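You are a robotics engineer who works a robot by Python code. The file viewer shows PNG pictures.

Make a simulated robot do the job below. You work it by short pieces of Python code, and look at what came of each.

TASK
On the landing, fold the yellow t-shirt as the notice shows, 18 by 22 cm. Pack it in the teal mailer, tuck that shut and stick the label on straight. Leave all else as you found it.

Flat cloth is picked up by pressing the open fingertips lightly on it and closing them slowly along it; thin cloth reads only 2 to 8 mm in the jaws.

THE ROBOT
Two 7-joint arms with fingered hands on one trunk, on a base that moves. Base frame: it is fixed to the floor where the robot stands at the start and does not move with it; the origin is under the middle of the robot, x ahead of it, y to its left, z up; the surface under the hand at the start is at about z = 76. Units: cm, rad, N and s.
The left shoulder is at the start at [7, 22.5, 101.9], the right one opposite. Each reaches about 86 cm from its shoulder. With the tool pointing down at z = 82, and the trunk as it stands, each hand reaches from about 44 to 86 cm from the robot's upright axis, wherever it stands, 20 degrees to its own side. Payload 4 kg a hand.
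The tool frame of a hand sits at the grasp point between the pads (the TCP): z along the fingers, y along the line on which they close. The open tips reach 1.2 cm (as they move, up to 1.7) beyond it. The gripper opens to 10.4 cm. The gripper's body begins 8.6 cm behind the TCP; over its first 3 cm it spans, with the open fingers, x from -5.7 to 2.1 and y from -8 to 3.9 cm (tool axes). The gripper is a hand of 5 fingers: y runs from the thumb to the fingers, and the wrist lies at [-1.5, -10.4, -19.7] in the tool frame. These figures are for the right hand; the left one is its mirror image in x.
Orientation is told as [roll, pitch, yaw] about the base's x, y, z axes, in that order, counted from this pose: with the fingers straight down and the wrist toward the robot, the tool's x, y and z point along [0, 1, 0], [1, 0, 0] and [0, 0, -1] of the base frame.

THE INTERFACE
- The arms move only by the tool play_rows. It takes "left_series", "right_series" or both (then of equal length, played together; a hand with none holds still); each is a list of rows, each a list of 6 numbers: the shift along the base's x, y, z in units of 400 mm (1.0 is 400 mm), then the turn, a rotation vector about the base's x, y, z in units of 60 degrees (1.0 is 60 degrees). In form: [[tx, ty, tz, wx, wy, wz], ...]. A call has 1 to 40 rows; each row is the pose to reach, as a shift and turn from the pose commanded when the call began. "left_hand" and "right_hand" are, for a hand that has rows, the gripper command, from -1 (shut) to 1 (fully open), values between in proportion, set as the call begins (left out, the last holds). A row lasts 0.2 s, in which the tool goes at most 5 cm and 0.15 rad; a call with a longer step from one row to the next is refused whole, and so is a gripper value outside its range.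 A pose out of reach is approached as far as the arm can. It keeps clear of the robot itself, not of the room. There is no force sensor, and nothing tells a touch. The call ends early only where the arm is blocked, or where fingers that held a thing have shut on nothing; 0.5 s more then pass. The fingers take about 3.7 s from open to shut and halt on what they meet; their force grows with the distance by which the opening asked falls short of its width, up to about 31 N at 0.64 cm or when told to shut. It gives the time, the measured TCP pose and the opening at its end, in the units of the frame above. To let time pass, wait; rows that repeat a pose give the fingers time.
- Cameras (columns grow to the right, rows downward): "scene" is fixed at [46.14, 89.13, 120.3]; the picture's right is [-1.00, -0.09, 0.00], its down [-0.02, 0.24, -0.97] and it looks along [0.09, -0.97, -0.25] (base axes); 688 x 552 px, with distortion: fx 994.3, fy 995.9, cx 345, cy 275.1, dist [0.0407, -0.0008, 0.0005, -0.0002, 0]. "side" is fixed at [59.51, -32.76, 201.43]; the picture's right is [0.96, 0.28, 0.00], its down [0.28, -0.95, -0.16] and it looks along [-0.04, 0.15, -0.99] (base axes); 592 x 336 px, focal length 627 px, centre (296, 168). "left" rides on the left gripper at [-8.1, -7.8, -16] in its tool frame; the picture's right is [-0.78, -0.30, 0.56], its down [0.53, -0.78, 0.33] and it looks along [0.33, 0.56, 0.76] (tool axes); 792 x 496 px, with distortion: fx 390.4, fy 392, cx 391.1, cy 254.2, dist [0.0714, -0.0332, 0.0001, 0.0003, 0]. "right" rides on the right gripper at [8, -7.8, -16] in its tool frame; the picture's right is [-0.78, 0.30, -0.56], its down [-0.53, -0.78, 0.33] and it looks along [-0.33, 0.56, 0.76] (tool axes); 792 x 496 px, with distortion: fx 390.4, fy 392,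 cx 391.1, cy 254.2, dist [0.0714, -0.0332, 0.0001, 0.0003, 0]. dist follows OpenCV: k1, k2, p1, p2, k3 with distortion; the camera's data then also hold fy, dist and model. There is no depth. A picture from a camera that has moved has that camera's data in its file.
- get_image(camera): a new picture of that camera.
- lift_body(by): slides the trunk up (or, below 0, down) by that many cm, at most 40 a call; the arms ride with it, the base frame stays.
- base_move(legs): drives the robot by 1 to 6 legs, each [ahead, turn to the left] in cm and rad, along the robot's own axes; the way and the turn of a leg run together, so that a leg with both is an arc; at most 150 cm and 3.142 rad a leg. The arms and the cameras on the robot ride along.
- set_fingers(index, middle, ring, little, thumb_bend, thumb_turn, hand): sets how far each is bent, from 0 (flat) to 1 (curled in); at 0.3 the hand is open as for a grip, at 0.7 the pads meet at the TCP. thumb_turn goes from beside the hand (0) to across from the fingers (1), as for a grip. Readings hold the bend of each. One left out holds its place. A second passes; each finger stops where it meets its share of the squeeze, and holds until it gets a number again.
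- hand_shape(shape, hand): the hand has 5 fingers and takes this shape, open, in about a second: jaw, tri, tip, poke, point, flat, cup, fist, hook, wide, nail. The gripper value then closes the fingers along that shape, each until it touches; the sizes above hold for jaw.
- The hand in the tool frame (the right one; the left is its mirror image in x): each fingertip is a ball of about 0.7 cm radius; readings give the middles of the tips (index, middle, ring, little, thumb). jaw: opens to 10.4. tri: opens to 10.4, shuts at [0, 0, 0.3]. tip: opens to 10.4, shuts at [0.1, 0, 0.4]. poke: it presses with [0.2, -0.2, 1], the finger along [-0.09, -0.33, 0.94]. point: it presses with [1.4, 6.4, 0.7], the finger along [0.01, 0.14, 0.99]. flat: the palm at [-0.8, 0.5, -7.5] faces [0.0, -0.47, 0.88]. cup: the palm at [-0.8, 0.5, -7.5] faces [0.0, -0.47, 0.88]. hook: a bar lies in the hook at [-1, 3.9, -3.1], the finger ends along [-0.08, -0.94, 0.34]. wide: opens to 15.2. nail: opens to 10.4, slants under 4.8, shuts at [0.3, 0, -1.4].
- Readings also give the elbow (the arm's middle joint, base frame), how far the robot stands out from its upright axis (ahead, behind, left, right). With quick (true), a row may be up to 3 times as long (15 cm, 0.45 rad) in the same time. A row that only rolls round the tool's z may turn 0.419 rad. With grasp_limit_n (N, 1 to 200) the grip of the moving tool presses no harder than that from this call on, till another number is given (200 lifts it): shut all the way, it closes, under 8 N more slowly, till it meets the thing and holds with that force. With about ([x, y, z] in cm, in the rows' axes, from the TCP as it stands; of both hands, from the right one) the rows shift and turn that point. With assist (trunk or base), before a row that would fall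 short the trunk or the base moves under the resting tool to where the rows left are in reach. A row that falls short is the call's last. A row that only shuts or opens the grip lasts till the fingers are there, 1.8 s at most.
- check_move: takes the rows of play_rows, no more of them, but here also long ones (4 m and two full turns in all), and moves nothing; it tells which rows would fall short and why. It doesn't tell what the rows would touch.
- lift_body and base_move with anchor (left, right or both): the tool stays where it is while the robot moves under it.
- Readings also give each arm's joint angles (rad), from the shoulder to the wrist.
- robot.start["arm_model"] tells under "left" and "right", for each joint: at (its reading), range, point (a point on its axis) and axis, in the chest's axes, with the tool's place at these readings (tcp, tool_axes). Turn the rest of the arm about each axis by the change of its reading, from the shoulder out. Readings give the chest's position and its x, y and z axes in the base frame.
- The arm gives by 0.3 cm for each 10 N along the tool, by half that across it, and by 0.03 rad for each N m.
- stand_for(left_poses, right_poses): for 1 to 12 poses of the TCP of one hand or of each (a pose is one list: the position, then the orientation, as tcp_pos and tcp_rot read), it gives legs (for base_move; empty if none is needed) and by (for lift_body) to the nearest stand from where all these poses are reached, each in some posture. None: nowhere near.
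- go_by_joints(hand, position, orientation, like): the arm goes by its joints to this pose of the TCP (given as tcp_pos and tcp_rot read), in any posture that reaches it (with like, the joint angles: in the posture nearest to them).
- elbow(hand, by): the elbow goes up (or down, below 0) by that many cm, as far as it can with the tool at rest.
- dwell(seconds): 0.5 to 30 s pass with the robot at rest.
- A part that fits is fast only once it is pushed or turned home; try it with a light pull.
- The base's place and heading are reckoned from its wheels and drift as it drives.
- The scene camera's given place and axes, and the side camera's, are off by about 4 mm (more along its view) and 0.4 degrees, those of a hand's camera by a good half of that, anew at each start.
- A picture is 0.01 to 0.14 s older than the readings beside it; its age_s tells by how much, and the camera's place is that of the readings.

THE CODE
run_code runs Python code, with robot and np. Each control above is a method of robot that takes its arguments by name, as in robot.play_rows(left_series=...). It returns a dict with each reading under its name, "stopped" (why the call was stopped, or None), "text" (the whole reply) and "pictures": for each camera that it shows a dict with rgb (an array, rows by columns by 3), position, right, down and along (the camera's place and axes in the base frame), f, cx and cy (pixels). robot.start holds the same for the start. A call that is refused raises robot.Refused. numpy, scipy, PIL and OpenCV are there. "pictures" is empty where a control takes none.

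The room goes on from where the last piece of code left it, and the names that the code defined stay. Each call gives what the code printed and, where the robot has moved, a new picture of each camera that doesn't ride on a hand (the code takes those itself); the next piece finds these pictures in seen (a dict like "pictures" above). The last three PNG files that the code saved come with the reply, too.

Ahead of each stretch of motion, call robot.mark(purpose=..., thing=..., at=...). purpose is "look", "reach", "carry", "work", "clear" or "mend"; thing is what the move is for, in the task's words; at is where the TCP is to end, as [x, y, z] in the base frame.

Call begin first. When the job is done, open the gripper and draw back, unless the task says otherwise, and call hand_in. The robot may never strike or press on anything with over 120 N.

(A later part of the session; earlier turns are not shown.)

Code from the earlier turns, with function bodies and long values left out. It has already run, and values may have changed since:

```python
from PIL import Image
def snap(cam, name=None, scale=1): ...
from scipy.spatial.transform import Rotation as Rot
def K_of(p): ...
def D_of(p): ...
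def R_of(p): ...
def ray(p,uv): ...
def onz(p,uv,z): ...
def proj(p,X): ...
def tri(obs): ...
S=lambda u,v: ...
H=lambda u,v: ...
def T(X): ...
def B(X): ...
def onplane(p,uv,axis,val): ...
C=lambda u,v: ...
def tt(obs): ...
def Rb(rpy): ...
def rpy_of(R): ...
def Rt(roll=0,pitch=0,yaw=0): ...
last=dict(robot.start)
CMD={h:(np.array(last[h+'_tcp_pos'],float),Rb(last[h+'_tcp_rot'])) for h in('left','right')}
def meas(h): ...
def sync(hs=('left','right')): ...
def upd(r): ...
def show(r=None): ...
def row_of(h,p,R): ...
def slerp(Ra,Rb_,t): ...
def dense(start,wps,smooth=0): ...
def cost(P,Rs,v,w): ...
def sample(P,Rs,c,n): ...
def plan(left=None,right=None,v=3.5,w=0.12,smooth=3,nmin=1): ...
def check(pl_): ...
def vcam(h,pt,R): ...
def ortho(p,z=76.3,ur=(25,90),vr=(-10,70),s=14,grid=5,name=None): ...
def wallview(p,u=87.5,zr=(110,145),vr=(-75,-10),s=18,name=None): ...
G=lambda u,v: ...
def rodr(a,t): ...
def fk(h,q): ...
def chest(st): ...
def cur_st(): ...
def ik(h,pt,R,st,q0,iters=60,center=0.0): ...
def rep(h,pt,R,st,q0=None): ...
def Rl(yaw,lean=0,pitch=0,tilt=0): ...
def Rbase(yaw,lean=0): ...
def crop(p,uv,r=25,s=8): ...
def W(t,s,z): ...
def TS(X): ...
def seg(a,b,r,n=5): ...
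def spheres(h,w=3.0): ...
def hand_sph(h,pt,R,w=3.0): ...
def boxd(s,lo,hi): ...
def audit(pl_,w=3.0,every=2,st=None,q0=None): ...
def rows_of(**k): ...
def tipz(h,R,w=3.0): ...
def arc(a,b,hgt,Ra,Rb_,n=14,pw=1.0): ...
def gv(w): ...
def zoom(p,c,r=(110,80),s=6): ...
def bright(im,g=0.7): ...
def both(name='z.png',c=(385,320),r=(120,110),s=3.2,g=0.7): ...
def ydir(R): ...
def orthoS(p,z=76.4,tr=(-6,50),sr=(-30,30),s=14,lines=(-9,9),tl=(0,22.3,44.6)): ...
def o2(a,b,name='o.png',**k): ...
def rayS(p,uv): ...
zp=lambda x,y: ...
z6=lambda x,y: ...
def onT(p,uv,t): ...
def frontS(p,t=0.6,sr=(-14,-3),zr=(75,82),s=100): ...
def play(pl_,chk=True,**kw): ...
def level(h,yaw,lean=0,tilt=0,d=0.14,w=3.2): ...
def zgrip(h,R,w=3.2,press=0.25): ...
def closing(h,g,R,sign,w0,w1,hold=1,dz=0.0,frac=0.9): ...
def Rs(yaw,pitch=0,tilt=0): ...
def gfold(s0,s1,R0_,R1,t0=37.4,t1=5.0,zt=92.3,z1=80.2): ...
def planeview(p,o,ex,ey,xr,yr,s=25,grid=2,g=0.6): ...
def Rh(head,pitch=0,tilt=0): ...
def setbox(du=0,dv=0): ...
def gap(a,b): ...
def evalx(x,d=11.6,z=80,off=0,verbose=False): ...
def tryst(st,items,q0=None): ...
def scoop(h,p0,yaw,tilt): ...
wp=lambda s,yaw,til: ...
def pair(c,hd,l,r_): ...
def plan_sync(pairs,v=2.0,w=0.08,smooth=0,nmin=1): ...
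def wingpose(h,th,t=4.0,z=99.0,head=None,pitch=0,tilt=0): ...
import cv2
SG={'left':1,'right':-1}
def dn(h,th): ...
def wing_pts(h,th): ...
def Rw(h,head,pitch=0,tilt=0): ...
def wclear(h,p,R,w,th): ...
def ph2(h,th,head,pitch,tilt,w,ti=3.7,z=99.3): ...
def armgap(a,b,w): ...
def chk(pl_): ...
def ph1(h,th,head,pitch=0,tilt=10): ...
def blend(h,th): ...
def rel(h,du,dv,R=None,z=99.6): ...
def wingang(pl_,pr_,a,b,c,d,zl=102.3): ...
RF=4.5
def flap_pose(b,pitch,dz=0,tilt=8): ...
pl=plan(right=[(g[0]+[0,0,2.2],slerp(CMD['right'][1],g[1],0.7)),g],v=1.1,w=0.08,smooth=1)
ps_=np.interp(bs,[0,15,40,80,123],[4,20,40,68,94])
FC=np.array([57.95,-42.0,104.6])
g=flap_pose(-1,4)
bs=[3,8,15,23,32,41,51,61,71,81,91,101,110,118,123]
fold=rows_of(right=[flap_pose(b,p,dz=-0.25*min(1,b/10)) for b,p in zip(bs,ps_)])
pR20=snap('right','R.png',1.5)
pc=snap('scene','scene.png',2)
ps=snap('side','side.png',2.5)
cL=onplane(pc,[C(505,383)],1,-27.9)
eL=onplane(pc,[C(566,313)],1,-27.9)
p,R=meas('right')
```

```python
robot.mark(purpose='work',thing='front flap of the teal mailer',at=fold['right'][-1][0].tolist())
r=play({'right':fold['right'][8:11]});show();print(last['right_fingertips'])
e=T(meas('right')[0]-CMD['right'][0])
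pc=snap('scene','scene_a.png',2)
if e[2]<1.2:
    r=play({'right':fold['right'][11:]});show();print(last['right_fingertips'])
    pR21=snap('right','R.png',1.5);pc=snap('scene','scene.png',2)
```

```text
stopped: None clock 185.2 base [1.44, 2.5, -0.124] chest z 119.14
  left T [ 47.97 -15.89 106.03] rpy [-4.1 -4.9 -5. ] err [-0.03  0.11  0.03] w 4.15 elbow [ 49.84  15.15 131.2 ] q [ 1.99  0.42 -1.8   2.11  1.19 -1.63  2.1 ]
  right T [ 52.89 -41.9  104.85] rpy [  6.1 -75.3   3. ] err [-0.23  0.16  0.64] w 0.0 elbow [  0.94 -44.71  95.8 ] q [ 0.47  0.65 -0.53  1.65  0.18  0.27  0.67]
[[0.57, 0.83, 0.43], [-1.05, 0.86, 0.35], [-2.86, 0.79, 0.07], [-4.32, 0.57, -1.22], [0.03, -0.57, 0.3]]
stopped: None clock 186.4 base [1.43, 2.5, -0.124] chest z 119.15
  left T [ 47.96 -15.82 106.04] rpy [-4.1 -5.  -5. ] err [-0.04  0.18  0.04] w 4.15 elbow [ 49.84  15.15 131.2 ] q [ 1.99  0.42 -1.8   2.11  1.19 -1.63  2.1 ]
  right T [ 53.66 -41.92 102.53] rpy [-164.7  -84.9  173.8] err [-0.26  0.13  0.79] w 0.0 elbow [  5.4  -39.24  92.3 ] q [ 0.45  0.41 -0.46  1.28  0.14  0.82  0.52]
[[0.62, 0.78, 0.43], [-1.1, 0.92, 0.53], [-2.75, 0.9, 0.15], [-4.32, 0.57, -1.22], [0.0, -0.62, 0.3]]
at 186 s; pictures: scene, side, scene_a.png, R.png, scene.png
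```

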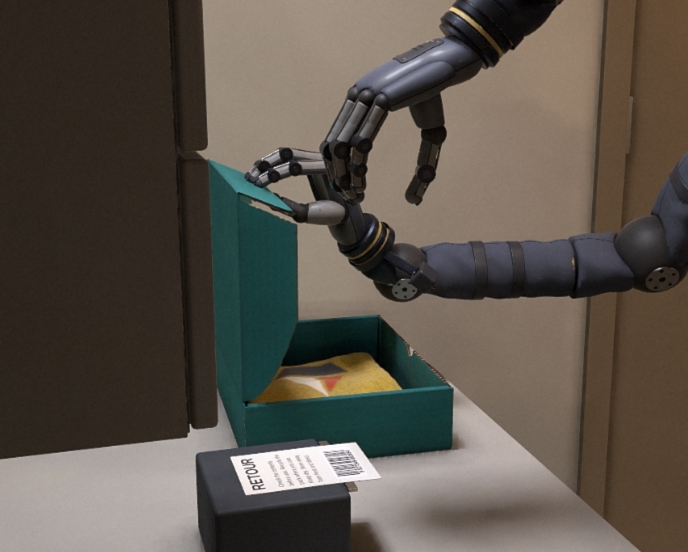

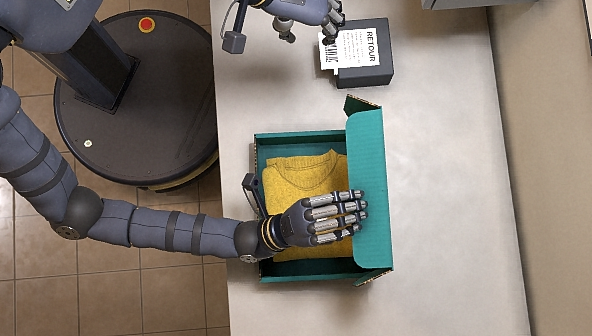

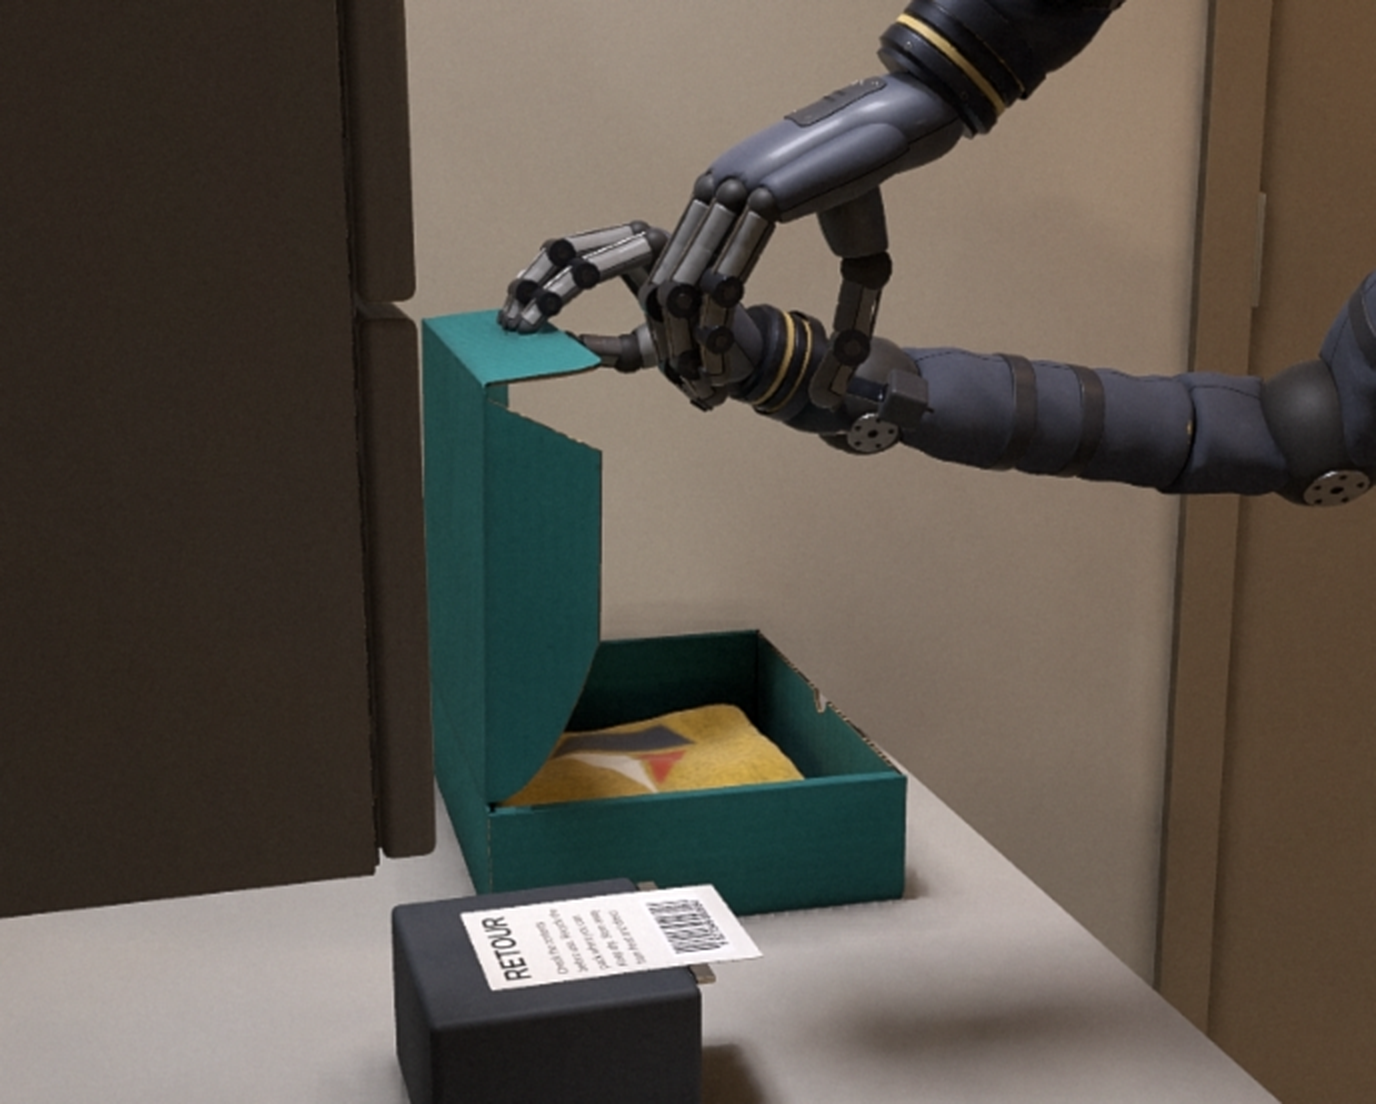

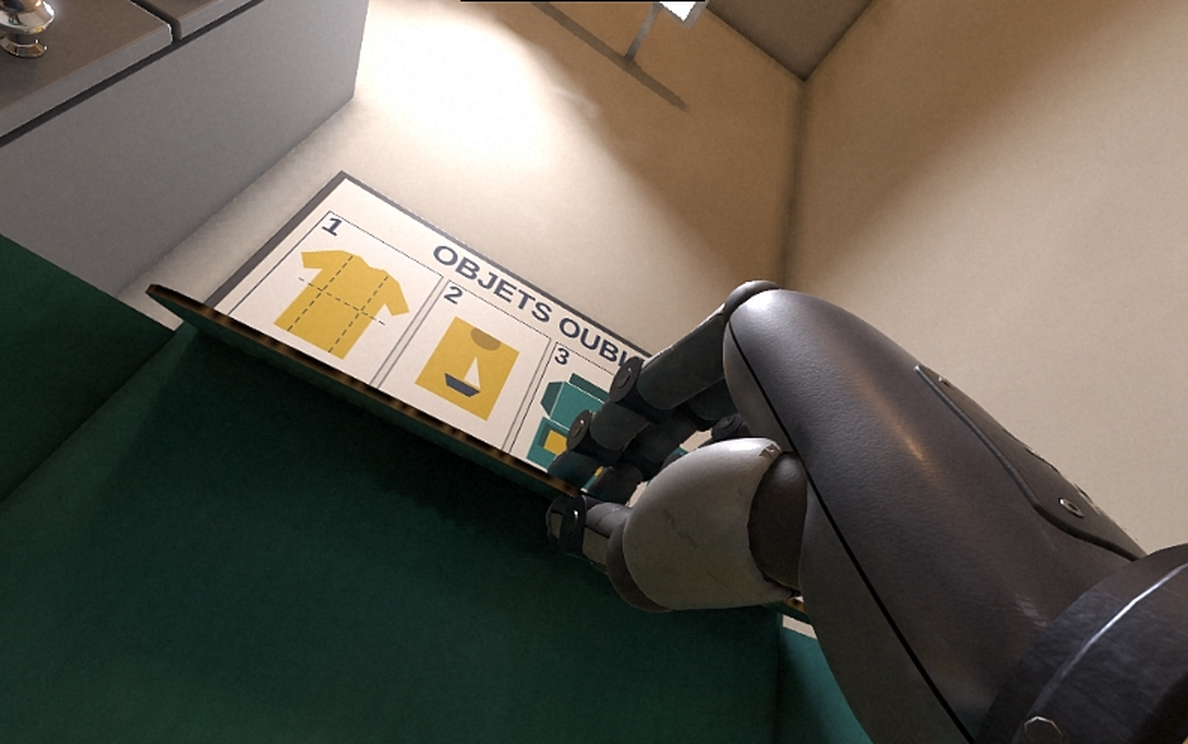

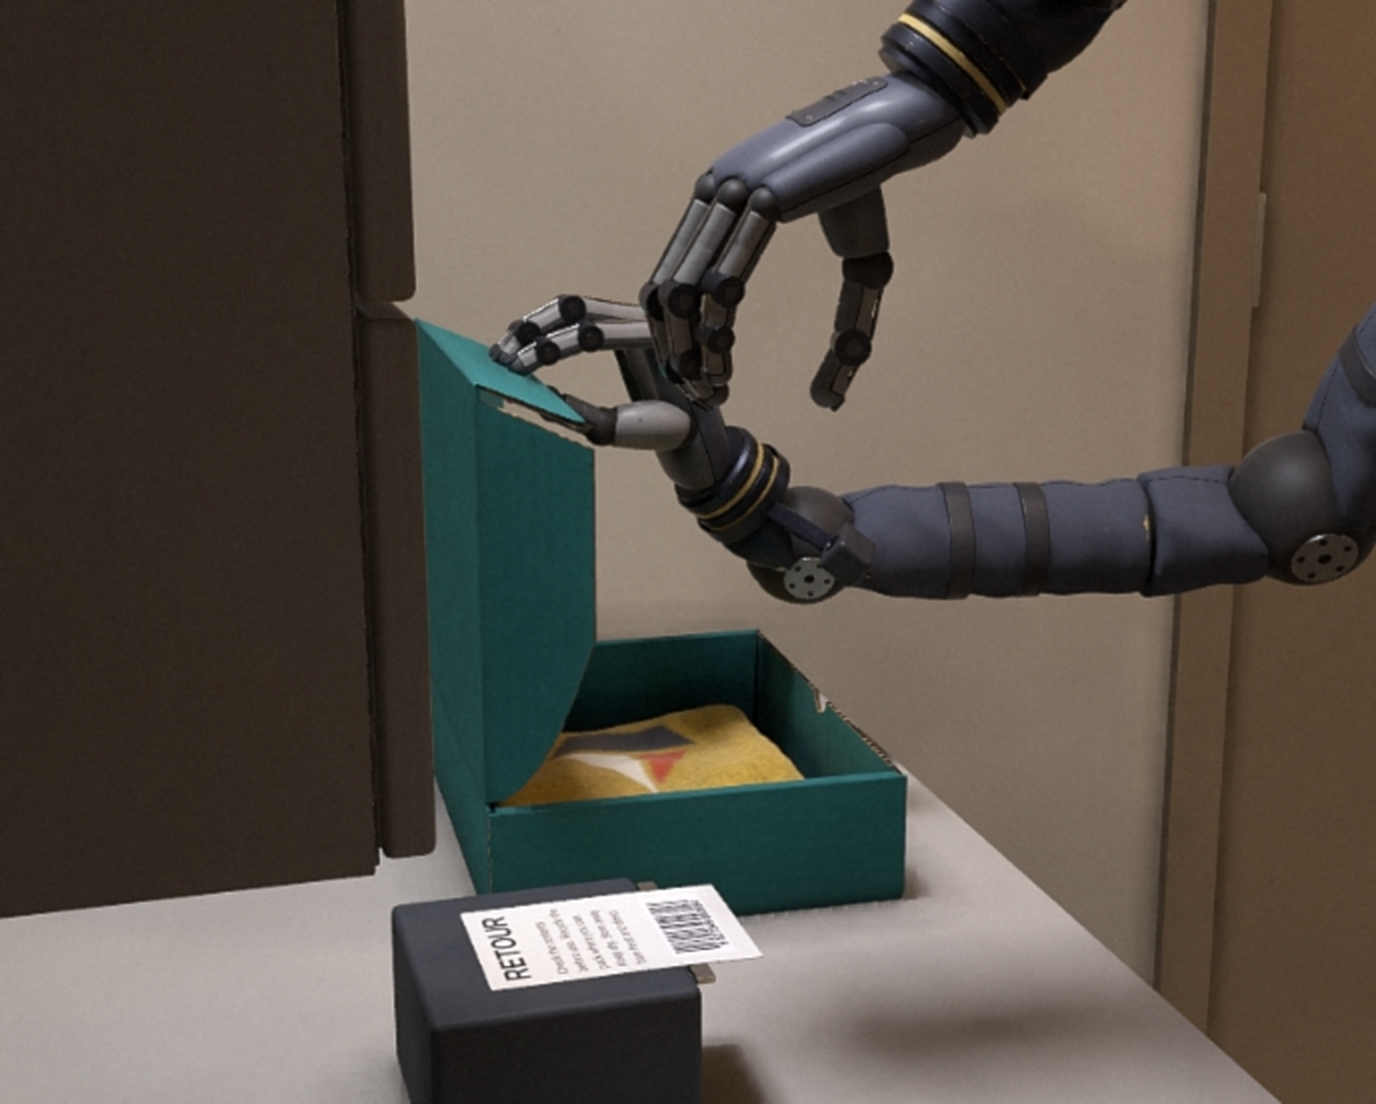

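```python
from scipy.spatial import cKDTree
BX=dict(hc=np.array([58.45,-40.35]),yaw=-2.0)
HZ=82.9;LL=21.75;HW=13.05
def bframe():
    a=np.radians(BX['yaw']);return np.r_[BX['hc'],HZ],np.array([np.cos(a),np.sin(a),0]),np.array([-np.sin(a),np.cos(a),0]),np.array([0,0,1.])
def lframe(phi):
    o,eu,ev,ez=bframe();f=np.radians(phi);return o,-eu*np.cos(f)+ez*np.sin(f),-eu*np.sin(f)-ez*np.cos(f),ev   # s, t (inward normal), left
def lidpt(phi,s,t,l):
    o,es,et,ev=lframe(phi);return o+np.multiply.outer(s,es)+np.multiply.outer(t,et)+np.multiply.outer(l,ev)
def wingpt(h,phi,th,s,t,n=0):
    a=np.radians(th);return lidpt(phi,s,t*np.sin(a)-n*np.cos(a),SG[h]*(HW+t*np.cos(a)+n*np.sin(a)))
def flappt(phi,b,r,l,n=0):
    a=np.radians(b);return lidpt(phi,LL+r*np.cos(a)+n*np.sin(a),r*np.sin(a)-n*np.cos(a),l)
_s,_l=[x.ravel() for x in np.meshgrid(np.arange(0,LL+.01,0.25),np.arange(-HW,HW+.01,0.3))]
_ws,_wt=[x.ravel() for x in np.meshgrid(np.arange(0.4,21.3,0.2),np.arange(0,5.65,0.2))]
_k=(_wt<=np.interp(_ws,[0.4,1.6,3.3,5.5,9.3],[1.2,2.6,3.7,4.7,5.6]))&(_ws<=21.2-0.39*_wt);_ws,_wt=_ws[_k],_wt[_k]
_fr,_fl=[x.ravel() for x in np.meshgrid(np.arange(0,6.31,0.21),np.arange(-12.5,12.51,0.25))]
_k=~((_fr>4.3)&(np.abs(_fl)>10.5)&((_fr-4.3)**2+(np.abs(_fl)-10.5)**2>4));_fr,_fl=_fr[_k],_fl[_k]
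def basepts():
    o,eu,ev,ez=bframe();P=[]
    for z in np.arange(76.2,82.7,0.4):
        for x in np.arange(-21.9,0.11,0.3):
            for y in(-14.35,14.35,-13.5,13.5):P.append((x,y,z))
        for y in np.arange(-14.3,14.31,0.3):P+= [(-21.9,y,z),(0,y,z)]
    P=np.array(P);return np.c_[(o[:2]+P[:,:1]*eu[:2]+P[:,1:2]*ev[:2]),P[:,2]]
def parts(phi,thL,thR,b):
    return dict(lid=lidpt(phi,_s,0*_s,_l),wL=wingpt('left',phi,thL,_ws,_wt),wR=wingpt('right',phi,thR,_ws,_wt),flap=flappt(phi,b,_fr,_fl),base=basepts())
GRP={'palm':np.r_[0:20],'idx':None}
def groups():
    n=len(spheres('left'));t0=n-14;f0=t0-32
    return dict(body=np.r_[0:f0,n-5:n],idx=np.arange(f0,f0+8),oth=np.arange(f0+8,t0),th=np.arange(t0,t0+9))
GR=groups()
def clr(h,p,R,w,PP,lim=1.5):
    s=hand_sph(h,p,R,w);out=[]
    for k,P in PP.items():
        d=cKDTree(P).query(s[:,:3])[0]-s[:,3]-0.1
        for g,ix in GR.items():
            if d[ix].min()<lim:out.append('%s-%s %.1f'%(g,k,d[ix].min()))
    return ', '.join(out)
def rotlid(dphi):
    o,eu,ev,ez=bframe();return Rot.from_rotvec(B(-ev)*np.radians(dphi)).as_matrix()
WL=4.2;WR=6.0
def poseL(phi,th,follow,head=-24,tilt=8,p0=0,s=17.3,t=3.9):
    R=rotlid(p0+follow*(90-phi))@Rh(head+BX['yaw'],0,-tilt)
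    return wingpt('left',phi,th,s,t,0.93)-tipz('left',R,WL)[4],R
def poseR(phi,th,pitch,head=-27,tilt=10,s=17.3,t=3.9):
    R=rotlid(pitch)@Rh(head+BX['yaw'],0,tilt)
    return wingpt('right',phi,th,s,t,0.8)-tipz('right',R,WR)[0],R
for fo in(1.0,0.6):
  print('follow',fo)
  for phi,th in[(89,61),(89,78),(88,94),(70,94),(50,94),(35,94),(25,94)]:
    PP=parts(phi,th,th,57);a=poseL(phi,th,fo);b=poseR(phi,th,10+0.3*(90-phi))
    print(phi,th,'L',a[0].round(1),clr('left',*a,WL,PP),'| R',b[0].round(1),clr('right',*b,WR,PP),'| gap %.1f'%armgap(a,b,5))
    tryst(cur_st(),[('left',*a),('right',*b)]) if phi in(88,50,25) else None
```

```text
follow 1.0
89 61 L [ 58.3 -25.7 100.5] idx-lid 1.2, idx-wL 1.2, th-wL 0.1 | R [ 51.  -54.7  99.8] idx-wR 0.0, oth-wR 1.0 | gap 14.2
89 78 L [ 57.6 -26.7 100.5] idx-lid 0.5, oth-lid 1.2, idx-wL 0.9, oth-wL 1.2, th-wL 0.1 | R [ 50.4 -53.6  99.8] idx-wR 0.0, oth-wR 1.3 | gap 12.2
88 94 L [ 56.9 -27.7 100.4] idx-lid 0.2, oth-lid 0.9, oth-wL 1.0, th-wL 0.1, th-flap 0.9 | R [ 49.9 -52.5  99.7] idx-wR 0.0, body-flap 1.3 | gap 10.1
(np.float64(2.304873106821346), np.float64(1.8466618427453667), np.float64(-28.10467665962221), np.float64(119.15)) l e0.0 m0.71 el[51, 12, 119] | r e0.0 m0.94 el[4, -54, 116]
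70 94 L [ 51.6 -27.5  99. ] idx-lid 0.2, oth-lid 0.9, oth-wL 1.0, th-wL 0.1, th-flap 0.9 | R [ 44.8 -52.4  97.1] idx-wR 0.0, body-flap 0.6, idx-flap 1.1 | gap 9.6
50 94 L [ 46.5 -27.3  95.5] idx-lid 0.2, oth-lid 0.9, oth-wL 1.0, th-wL 0.1, th-flap 0.9 | R [ 40.4 -52.2  92.5] idx-lid 1.4, idx-wR 0.0, body-flap 0.8, idx-flap 1.1 | gap 10.5
(np.float64(2.304873106821346), np.float64(1.8466618427453667), np.float64(-28.10467665962221), np.float64(119.15)) l e0.0 m0.38 el[32, 8, 91] | r e0.0 m0.63 el[-7, -53, 114]
35 94 L [ 43.7 -27.2  91.9] idx-lid 0.2, oth-lid 0.9, oth-wL 1.0, th-wL 0.1, th-flap 0.9 | R [ 38.2 -52.1  88.2] idx-lid 0.9, idx-wR 0.0, body-flap 1.1, idx-flap 1.2, th-flap 1.4 | gap 12.2
25 94 L [ 42.4 -27.2  89.1] idx-lid 0.2, oth-lid 0.9, oth-wL 1.0, th-wL 0.1, th-flap 0.9 | R [ 37.4 -52.1  85.1] idx-lid 0.7, idx-wR 0.0, body-flap 1.3, idx-flap 1.2, th-flap 0.7, th-base 0.8 | gap 13.6
(np.float64(2.304873106821346), np.float64(1.8466618427453667), np.float64(-28.10467665962221), np.float64(119.15)) l e0.0 m0.40 el[26, 12, 87] | r e0.0 m0.70 el[-11, -51, 108]
follow 0.6
89 61 L [ 58.3 -25.7 100.5] idx-lid 1.2, idx-wL 1.2, th-wL 0.1 | R [ 51.  -54.7  99.8] idx-wR 0.0, oth-wR 1.0 | gap 14.2
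89 78 L [ 57.6 -26.7 100.5] idx-lid 0.5, oth-lid 1.2, idx-wL 0.9, oth-wL 1.2, th-wL 0.1 | R [ 50.4 -53.6  99.8] idx-wR 0.0, oth-wR 1.3 | gap 12.3
88 94 L [ 56.9 -27.7 100.4] idx-lid 0.2, oth-lid 0.8, oth-wL 1.0, th-wL 0.1, th-flap 0.9 | R [ 49.9 -52.5  99.7] idx-wR 0.0, body-flap 1.3 | gap 10.2
(np.float64(2.304873106821346), np.float64(1.8466618427453667), np.float64(-28.10467665962221), np.float64(119.15)) l e0.0 m0.72 el[51, 12, 119] | r e0.0 m0.94 el[4, -54, 116]
70 94 L [ 51.7 -27.5  98.6] idx-lid 0.1, oth-lid 0.8, oth-wL 0.9, th-wL 0.1, th-flap 0.7 | R [ 44.8 -52.4  97.1] idx-wR 0.0, body-flap 0.6, idx-flap 1.1 | gap 9.8
50 94 L [ 47.  -27.3  94.9] idx-lid -0.0, oth-lid 0.6, oth-wL 0.7, th-wL 0.1, th-flap 0.8 | R [ 40.4 -52.2  92.5] idx-lid 1.4, idx-wR 0.0, body-flap 0.8, idx-flap 1.1 | gap 9.6
(np.float64(2.304873106821346), np.float64(1.8466618427453667), np.float64(-28.10467665962221), np.float64(119.15)) l e0.0 m0.32 el[49, 7, 113] | r e0.0 m0.63 el[-7, -53, 114]
35 94 L [ 44.5 -27.3  91.2] idx-lid -0.2, oth-lid 0.3, idx-wL 1.5, oth-wL 0.5, th-wL 0.1, th-flap 0.8 | R [ 38.2 -52.1  88.2] idx-lid 0.9, idx-wR 0.0, body-flap 1.1, idx-flap 1.2, th-flap 1.4 | gap 9.6
25 94 L [ 43.4 -27.2  88.5] idx-lid -0.3, oth-lid 0.2, th-lid 1.3, idx-wL 1.4, oth-wL 0.4, th-wL 0.1, th-flap 0.7 | R [ 37.4 -52.1  85.1] idx-lid 0.7, idx-wR 0.0, body-flap 1.3, idx-flap 1.2, th-flap 0.7, th-base 0.8 | gap 9.8
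(np.float64(2.304873106821346), np.float64(1.8466618427453667), np.float64(-28.10467665962221), np.float64(119.15)) l e0.0 m0.42 el[31, 11, 89] | r e0.0 m0.70 el[-11, -51, 108]
at 186 s; pictures: none, as the robot has not moved
```

```python
WR=4.2
def poseR(phi,th,pitch,head=-4,tilt=12,s=17.3,t=3.9):
    R=rotlid(pitch)@Rh(head+BX['yaw'],0,tilt)
    return wingpt('right',phi,th,s,t,0.8)-tipz('right',R,WR)[0],R
for phi,th in[(89,62),(89,78),(88,94),(70,94),(50,94),(35,94),(25,94)]:
    PP=parts(phi,th,th,57);b=poseR(phi,th,10+0.05*(90-phi));a=poseL(phi,th,0.8)
    print(phi,th,'R',b[0].round(1),clr('right',*b,WR,PP),'| gap %.1f'%armgap(a,b,5))
    if phi in(89,50,25):tryst(cur_st(),[('left',*a),('right',*b)])
rel_=[]
for b,pi,rr in[(112,88,4.5),(98,81,4.5),(84,74,4.6),(72,67,5.0),(63,60,6.6),(60,53,9.0)]:
    RF=rr;rel_.append(flap_pose(b,pi))
RF=4.5
sv={h:CMD[h] for h in CMD};CMD['right']=(B(rel_[-1][0]),rel_[-1][1])
preR=poseR(89,48,10);preL=poseL(89,48,0)
pr_=plan(right=[([47.8,-48,108.3],Rh(-2,36,9)),([48.3,-56.5,106.0],Rh(-5,20,11)),(preR[0]+[-0.3,-1.0,2.5],preR[1]),preR],v=3.0,w=0.13,smooth=1)
CMD['right']=sv['right']
R_=[(B(p),R) for p,R in rel_]+pr_['right']
pl_=plan(left=[([53,-18,104],Rh(-18,2,-7)),(preL[0]+[0,2.5,0.5],preL[1]),preL],v=3,w=0.1,smooth=1,nmin=len(R_)-4)
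pl=dict(left=[CMD['left']]*(len(R_)-len(pl_['left']))+pl_['left'],right=R_)
for i in range(len(R_)):
    PP=parts(89,62,62,[104,90,76,63,57,57][i] if i<6 else 57);w=min(WR,0.56*(i+1))
    a=(T(pl['left'][i][0]),pl['left'][i][1]);b=(T(R_[i][0]),R_[i][1])
    print(i,'L',clr('left',*a,WL,PP),'| R',b[0].round(1),clr('right',*b,w,PP),'| gap %.1f'%armgap(a,b,4))
audit(pl,w=4.2,every=1);chk(pl)
```

```text
89 62 R [ 51.7 -56.2  99.9] idx-wR 0.0, oth-wR 1.4 | gap 19.4
(np.float64(2.304873106821346), np.float64(1.8466618427453667), np.float64(-28.10467665962221), np.float64(119.15)) l e0.0 m0.73 el[52, 14, 119] | r e0.0 m1.12 el[8, -52, 114]
89 78 R [ 51.1 -55.2  99.9] idx-wR 0.0 | gap 17.6
(np.float64(2.304873106821346), np.float64(1.8466618427453667), np.float64(-28.10467665962221), np.float64(119.15)) l e0.0 m0.73 el[52, 13, 119] | r e0.0 m1.16 el[7, -53, 114]
88 94 R [ 50.5 -54.1  99.8] idx-wR 0.0, body-flap 1.4, idx-flap 1.4 | gap 15.5
70 94 R [ 45.5 -54.   97.5] idx-lid 1.0, idx-wR 0.0, body-flap 1.4, idx-flap 1.2 | gap 14.6
50 94 R [ 41.  -53.8  93.3] idx-lid 0.4, idx-wR 0.0, idx-flap 1.2 | gap 15.1
(np.float64(2.304873106821346), np.float64(1.8466618427453667), np.float64(-28.10467665962221), np.float64(119.15)) l e0.0 m0.36 el[33, 8, 91] | r e0.0 m0.91 el[-4, -52, 108]
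35 94 R [ 38.7 -53.7  89.2] body-lid 1.4, idx-lid 0.4, idx-wR 0.0, th-flap 1.3 | gap 16.3
25 94 R [ 37.8 -53.7  86.2] idx-lid 0.5, idx-wR 0.0, th-flap 1.1 | gap 17.5
(np.float64(2.304873106821346), np.float64(1.8466618427453667), np.float64(-28.10467665962221), np.float64(119.15)) l e0.0 m0.39 el[27, 12, 88] | r e0.0 m0.91 el[-7, -52, 107]
0 L  | R [ 53.5 -42.1 102.8] idx-flap -0.5, oth-flap -0.6, th-flap 0.9 | gap 22.2
1 L  | R [ 53.2 -42.1 103.9] idx-flap -0.3, oth-flap -0.3, th-flap 1.2 | gap 21.5
2 L  | R [ 53.  -42.1 105. ] idx-flap -0.0, oth-flap 0.0 | gap 20.8
3 L  | R [ 52.8 -42.1 106.1] idx-flap 0.1, oth-flap 0.2 | gap 18.1
4 L  | R [ 51.7 -42.1 107.6] idx-flap 0.5, oth-flap 0.5 | gap 15.9
5 L  | R [ 49.7 -42.1 109. ]  | gap 14.9
6 L  | R [ 48.9 -44.6 108.7]  | gap 16.6
7 L  | R [ 48.1 -47.1 108.4]  | gap 18.6
8 L  | R [ 47.9 -49.9 107.8] idx-flap 1.4, oth-flap 1.2 | gap 20.3
9 L  | R [ 48.1 -52.7 107. ] idx-flap 1.1 | gap 22.1
10 L  | R [ 48.2 -55.5 106.3]  | gap 24.0
11 L  | R [ 49.7 -57.  104.6]  | gap 24.4
12 L  | R [ 51.7 -57.7 102.6]  | gap 23.3
13 L th-wL 1.0 | R [ 52.3 -56.9  99.9] idx-wR 0.9 | gap 20.7
  left {'err': 0.0, 'margin': 0.41, 'low': 99.19, 'letter': 7.75, 'disp': 17.13, 'lid': -1.7, 'front': 24.76, 'wL': 16.47, 'wR': 31.21, 'wall': 43.82}
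  right {'err': 0.0, 'margin': 0.59, 'low': 87.89, 'letter': 33.11, 'disp': 25.77, 'lid': 1.59, 'front': 6.37, 'wL': 12.63, 'wR': 8.6, 'wall': 6.77}
  between arms 14.9, rows 14
14 rows: ['every row is in reach']
at 186 s; pictures: scene, side
```

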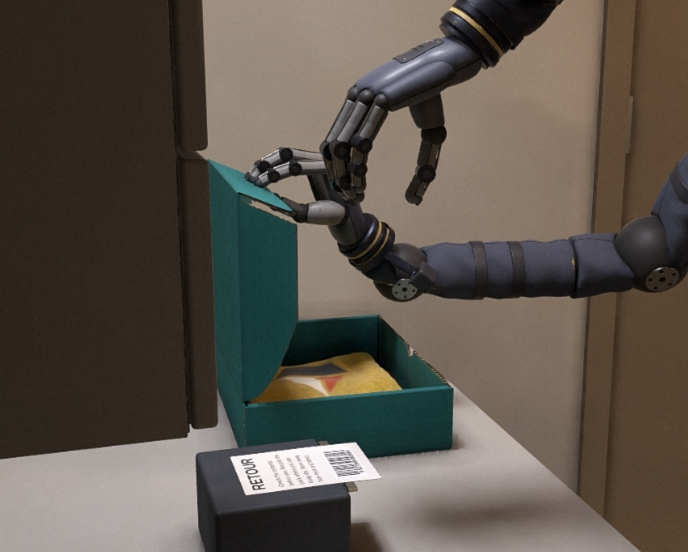

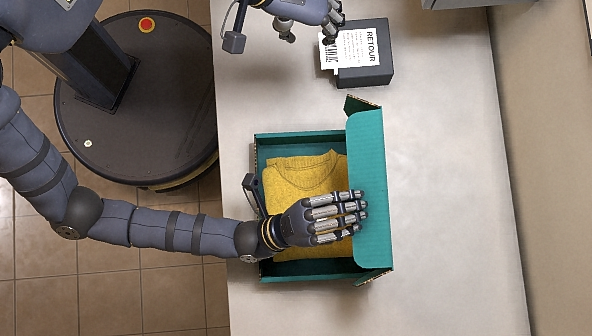

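```python
rel_[-1]=(rel_[-1][0]+[-0.4,0,0.1],rel_[-1][1])
CMD['right']=(B(rel_[-1][0]),rel_[-1][1])
pr_=plan(right=[([46.6,-48,108.3],Rh(-2,36,9)),([47.2,-56.5,106.0],Rh(-5,20,11)),(preR[0]+[-1.2,-1.5,3.2],preR[1])],v=3.0,w=0.13,smooth=1)
CMD['right']=sv['right']
R_=[(B(p),R) for p,R in rel_]+pr_['right']
pl_=plan(left=[([53,-17.5,104],Rh(-18,2,-7)),(preL[0]+[0,2.6,0.6],preL[1])],v=3,w=0.1,smooth=1,nmin=len(R_)-5)
pl=dict(left=[CMD['left']]*(len(R_)-len(pl_['left']))+pl_['left'],right=R_)
robot.mark(purpose='reach',thing='wings of the teal mailer',at=pl['right'][-1][0].tolist())
r=play(pl,right_hand=gv(WR));show()
pL22=snap('left','L.png',1.5);pR22=snap('right','R.png',1.5);ps=snap('side','side.png',2.5)
```

```text
stopped: None clock 190.1 base [1.44, 2.5, -0.124] chest z 119.22
  left T [ 59.17 -22.53 101.02] rpy [ -8.1  -0.1 -25.9] err [ 0.16 -0.01 -0.03] w 4.15 elbow [ 51.67  16.57 125.3 ] q [ 1.79  0.49 -1.83  1.68  1.13 -1.09  1.44]
  right T [ 51.21 -58.5  103.08] rpy [ 12.7 -10.1  -6.2] err [ 0.07 -0.11 -0.03] w 4.15 elbow [  7.59 -53.04 119.1 ] q [ 1.56  0.84 -1.53  1.08  1.94 -0.83 -0.24]
at 190 s; pictures: scene, side, L.png, R.png, side.png
```

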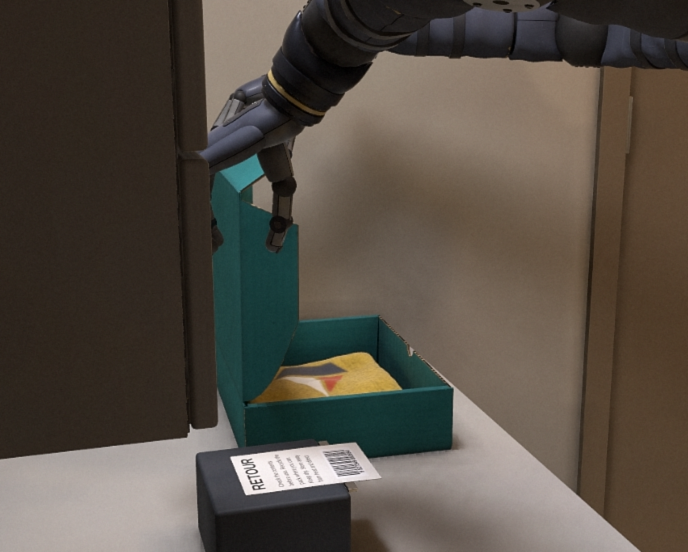

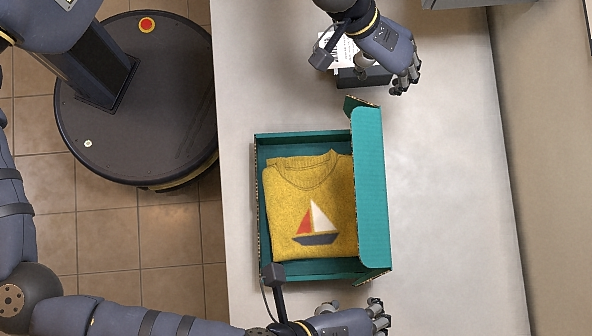

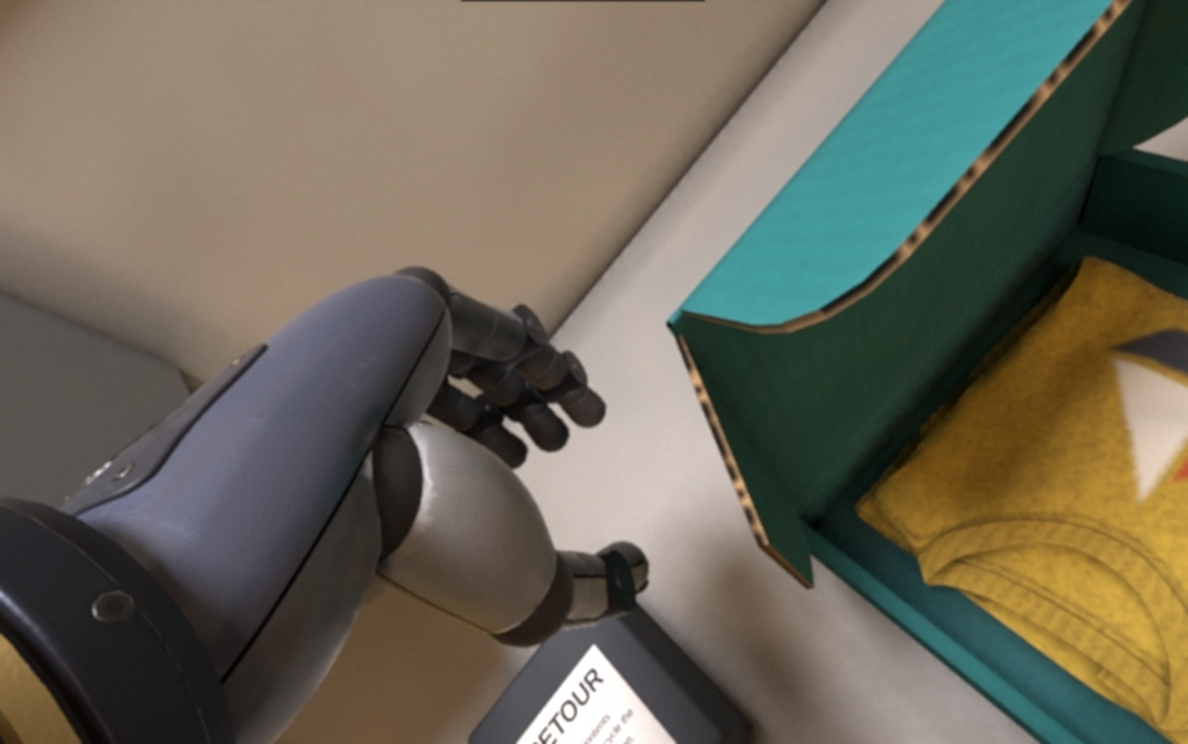

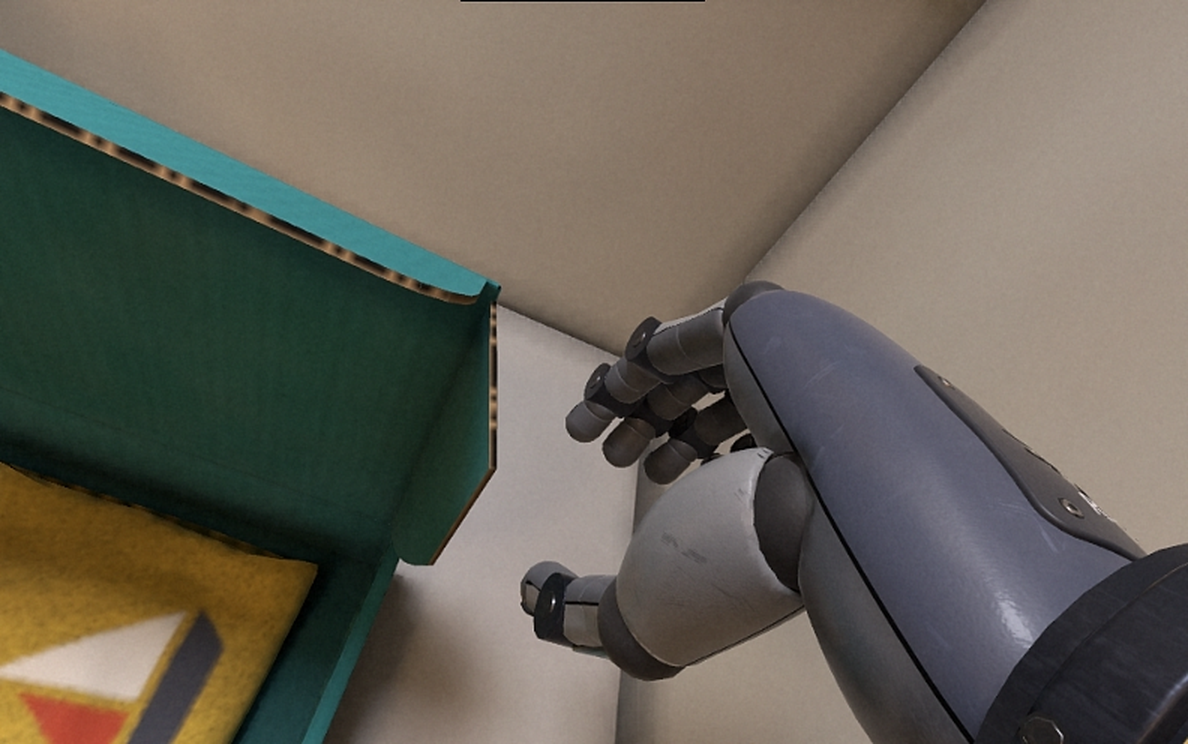

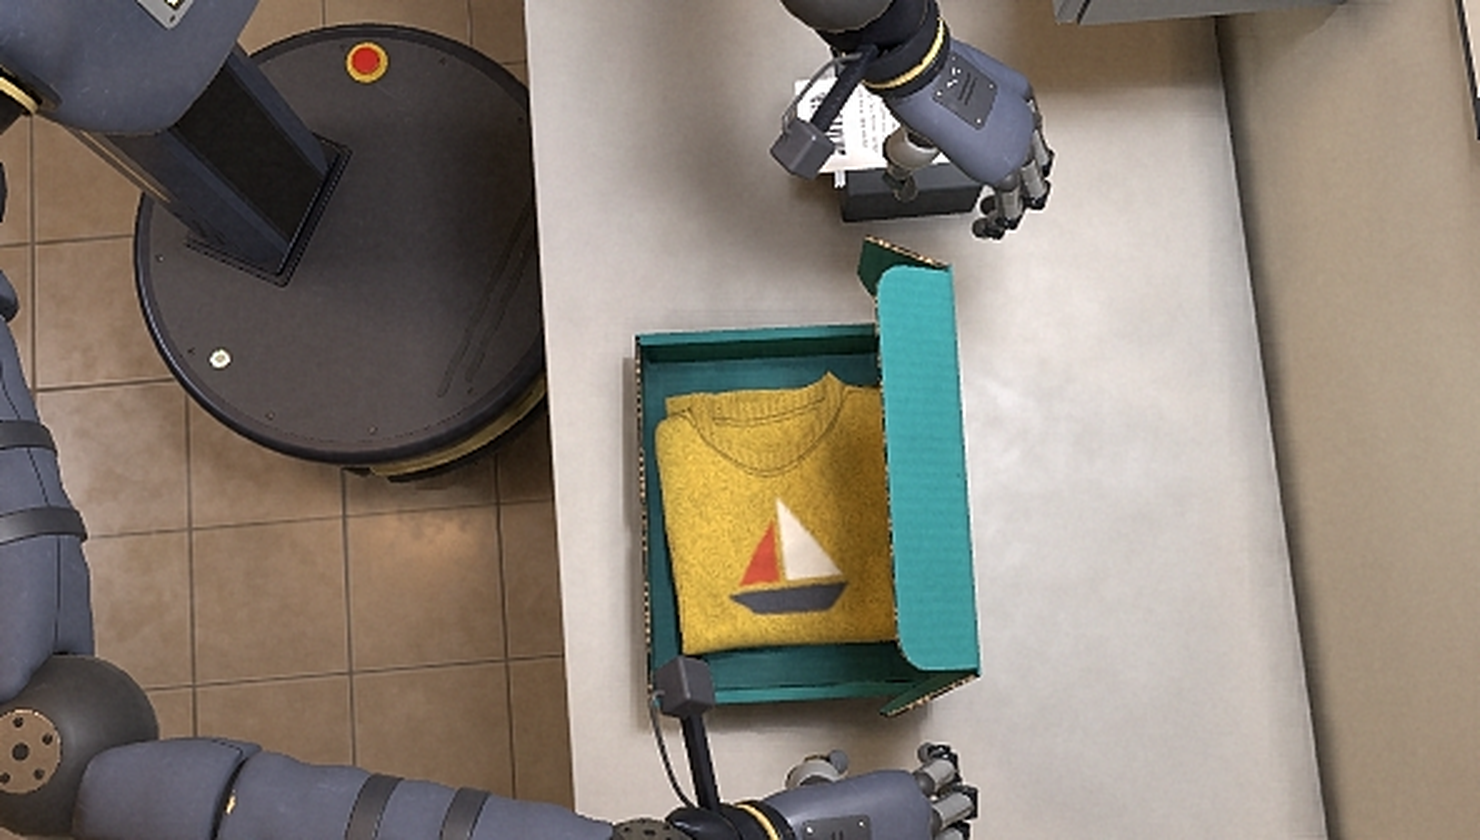

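```python
from scipy.optimize import least_squares
def feat(name,x):
    phi,tL,tR,b=x;o,eu,ev,ez=bframe()
    F=dict(nL=lambda:wingpt('left',phi,tL,21.2,0.),nR=lambda:wingpt('right',phi,tR,21.2,0.),
      cL=lambda:lidpt(phi,LL,0,HW),cR=lambda:lidpt(phi,LL,0,-HW),
      wLt=lambda:wingpt('left',phi,tL,19.0,5.6),wRt=lambda:wingpt('right',phi,tR,19.0,5.6),
      wLb=lambda:wingpt('left',phi,tL,9.3,5.6),wRb=lambda:wingpt('right',phi,tR,9.3,5.6),
      fL=lambda:flappt(phi,b,6.3,10.5),fR=lambda:flappt(phi,b,6.3,-10.5),
      FL=lambda:o-21.9*eu+14.3*ev+[0,0,-0.2],FR=lambda:o-21.9*eu-14.3*ev+[0,0,-0.2],BL=lambda:o+14.3*ev+[0,0,-0.2],BR=lambda:o-14.3*ev+[0,0,-0.2])
    return F[name]()
OFF={'side':np.array([0.7,0.3,0]),'scene':np.array([0.5,0.3,0.]),'hand':np.zeros(3)}
def fit(obs,x0,free_off=True):
    def res(v):
        BX['hc']=v[:2].copy();BX['yaw']=v[2];r=[]
        for nm,p,uv,k in obs:
            X=feat(nm,v[3:7])+(OFF[k]+(np.r_[v[7:9],0] if k=='side' else 0));o=T(p['position']);d=T(np.squeeze(ray(p,[uv])));d=d/np.linalg.norm(d)
            r+=list(np.cross(X-o,d))
        return np.r_[r,0.3*v[7:9],0.002*(v[3:7]-x0)]
    s=least_squares(res,np.r_[BX['hc'],BX['yaw'],x0,0,0]);res(s.x)
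    print('hc',s.x[:2].round(2),'yaw %.1f'%s.x[2],'phi,thL,thR,beta',s.x[3:7].round(1),'side off',(OFF['side'][:2]+s.x[7:9]).round(2))
    print({o[0]+o[3][0]:round(float(np.linalg.norm(s.fun[3*i:3*i+3])),2) for i,o in enumerate(obs)});return s.x[3:7]
def overlay(p,x,scale,name,k='hand'):
    phi,tL,tR,b=x;im=cv2.resize(bright(p['rgb'],0.7),None,fx=scale,fy=scale,interpolation=cv2.INTER_CUBIC);o,eu,ev,ez=bframe()
    ws=np.array([0.4,0.4,1.6,3.3,5.5,9.3,19.0,21.2]);wt=np.array([0,1.2,2.6,3.7,4.7,5.6,5.6,0])
    Ls=[lidpt(phi,np.array([0,LL,LL,0,0.]),np.zeros(5),np.array([HW,HW,-HW,-HW,HW])),wingpt('left',phi,tL,ws,wt),wingpt('right',phi,tR,ws,wt),
        flappt(phi,b,np.array([0,4.3,5.7,6.3,6.3,5.7,4.3,0]),np.array([12.5,12.5,11.9,10.5,-10.5,-11.9,-12.5,-12.5])),np.array([feat(n,x) for n in('BL','FL','FR','BR')])]
    for Lx in Ls:
        Q=np.vstack([np.linspace(Lx[i],Lx[i+1],12) for i in range(len(Lx)-1)])+OFF[k];uv=(proj(p,B(Q))+0.5)*scale-0.5
        for a_,b_ in zip(uv[:-1],uv[1:]):
            if min(a_.min(),b_.min())>-2000:cv2.line(im,tuple(np.round(a_).astype(int)),tuple(np.round(b_).astype(int)),(255,0,0),1,cv2.LINE_AA)
    Image.fromarray(im).save(name)
x=fit([('nL',pL22,H(682,338),'hand'),('cL',pL22,H(672,322),'hand'),('wLt',pL22,H(765,545),'hand'),('wLb',pL22,H(811,585),'hand'),
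       ('nR',pR22,H(494,304),'hand'),('cR',pR22,H(497,286),'hand'),('wRt',pR22,H(493,469),'hand'),('wRb',pR22,H(433,564),'hand'),
       ('FL',ps,S(636,336),'side'),('FR',ps,S(649,706),'side'),('cL',ps,S(949,266),'side'),('cR',ps,S(979,676),'side'),('wLt',ps,S(866,239),'side'),('wRt',ps,S(887,713),'side'),('fL',ps,S(877,297),'side'),('fR',ps,S(897,640),'side'),('fL',pL22,H(908,248),'hand')],np.array([89,61,63,57.]))
overlay(pL22,x,1.5,'oL.png');overlay(pR22,x,1.5,'oR.png')
```

```text
hc [ 58.43 -40.77] yaw -2.5 phi,thL,thR,beta [88.3 59.8 67.8 51.7] side off [0.78 0.35]
{'nLh': 0.1, 'cLh': 0.18, 'wLth': 0.13, 'wLbh': 0.13, 'nRh': 0.27, 'cRh': 0.13, 'wRth': 0.21, 'wRbh': 0.32, 'FLs': 0.28, 'FRs': 0.15, 'cLs': 0.08, 'cRs': 0.37, 'wLts': 0.21, 'wRts': 0.32, 'fLs': 0.27, 'fRs': 0.07, 'fLh': 0.18}
at 190 s; pictures: oL.png, oR.png
```

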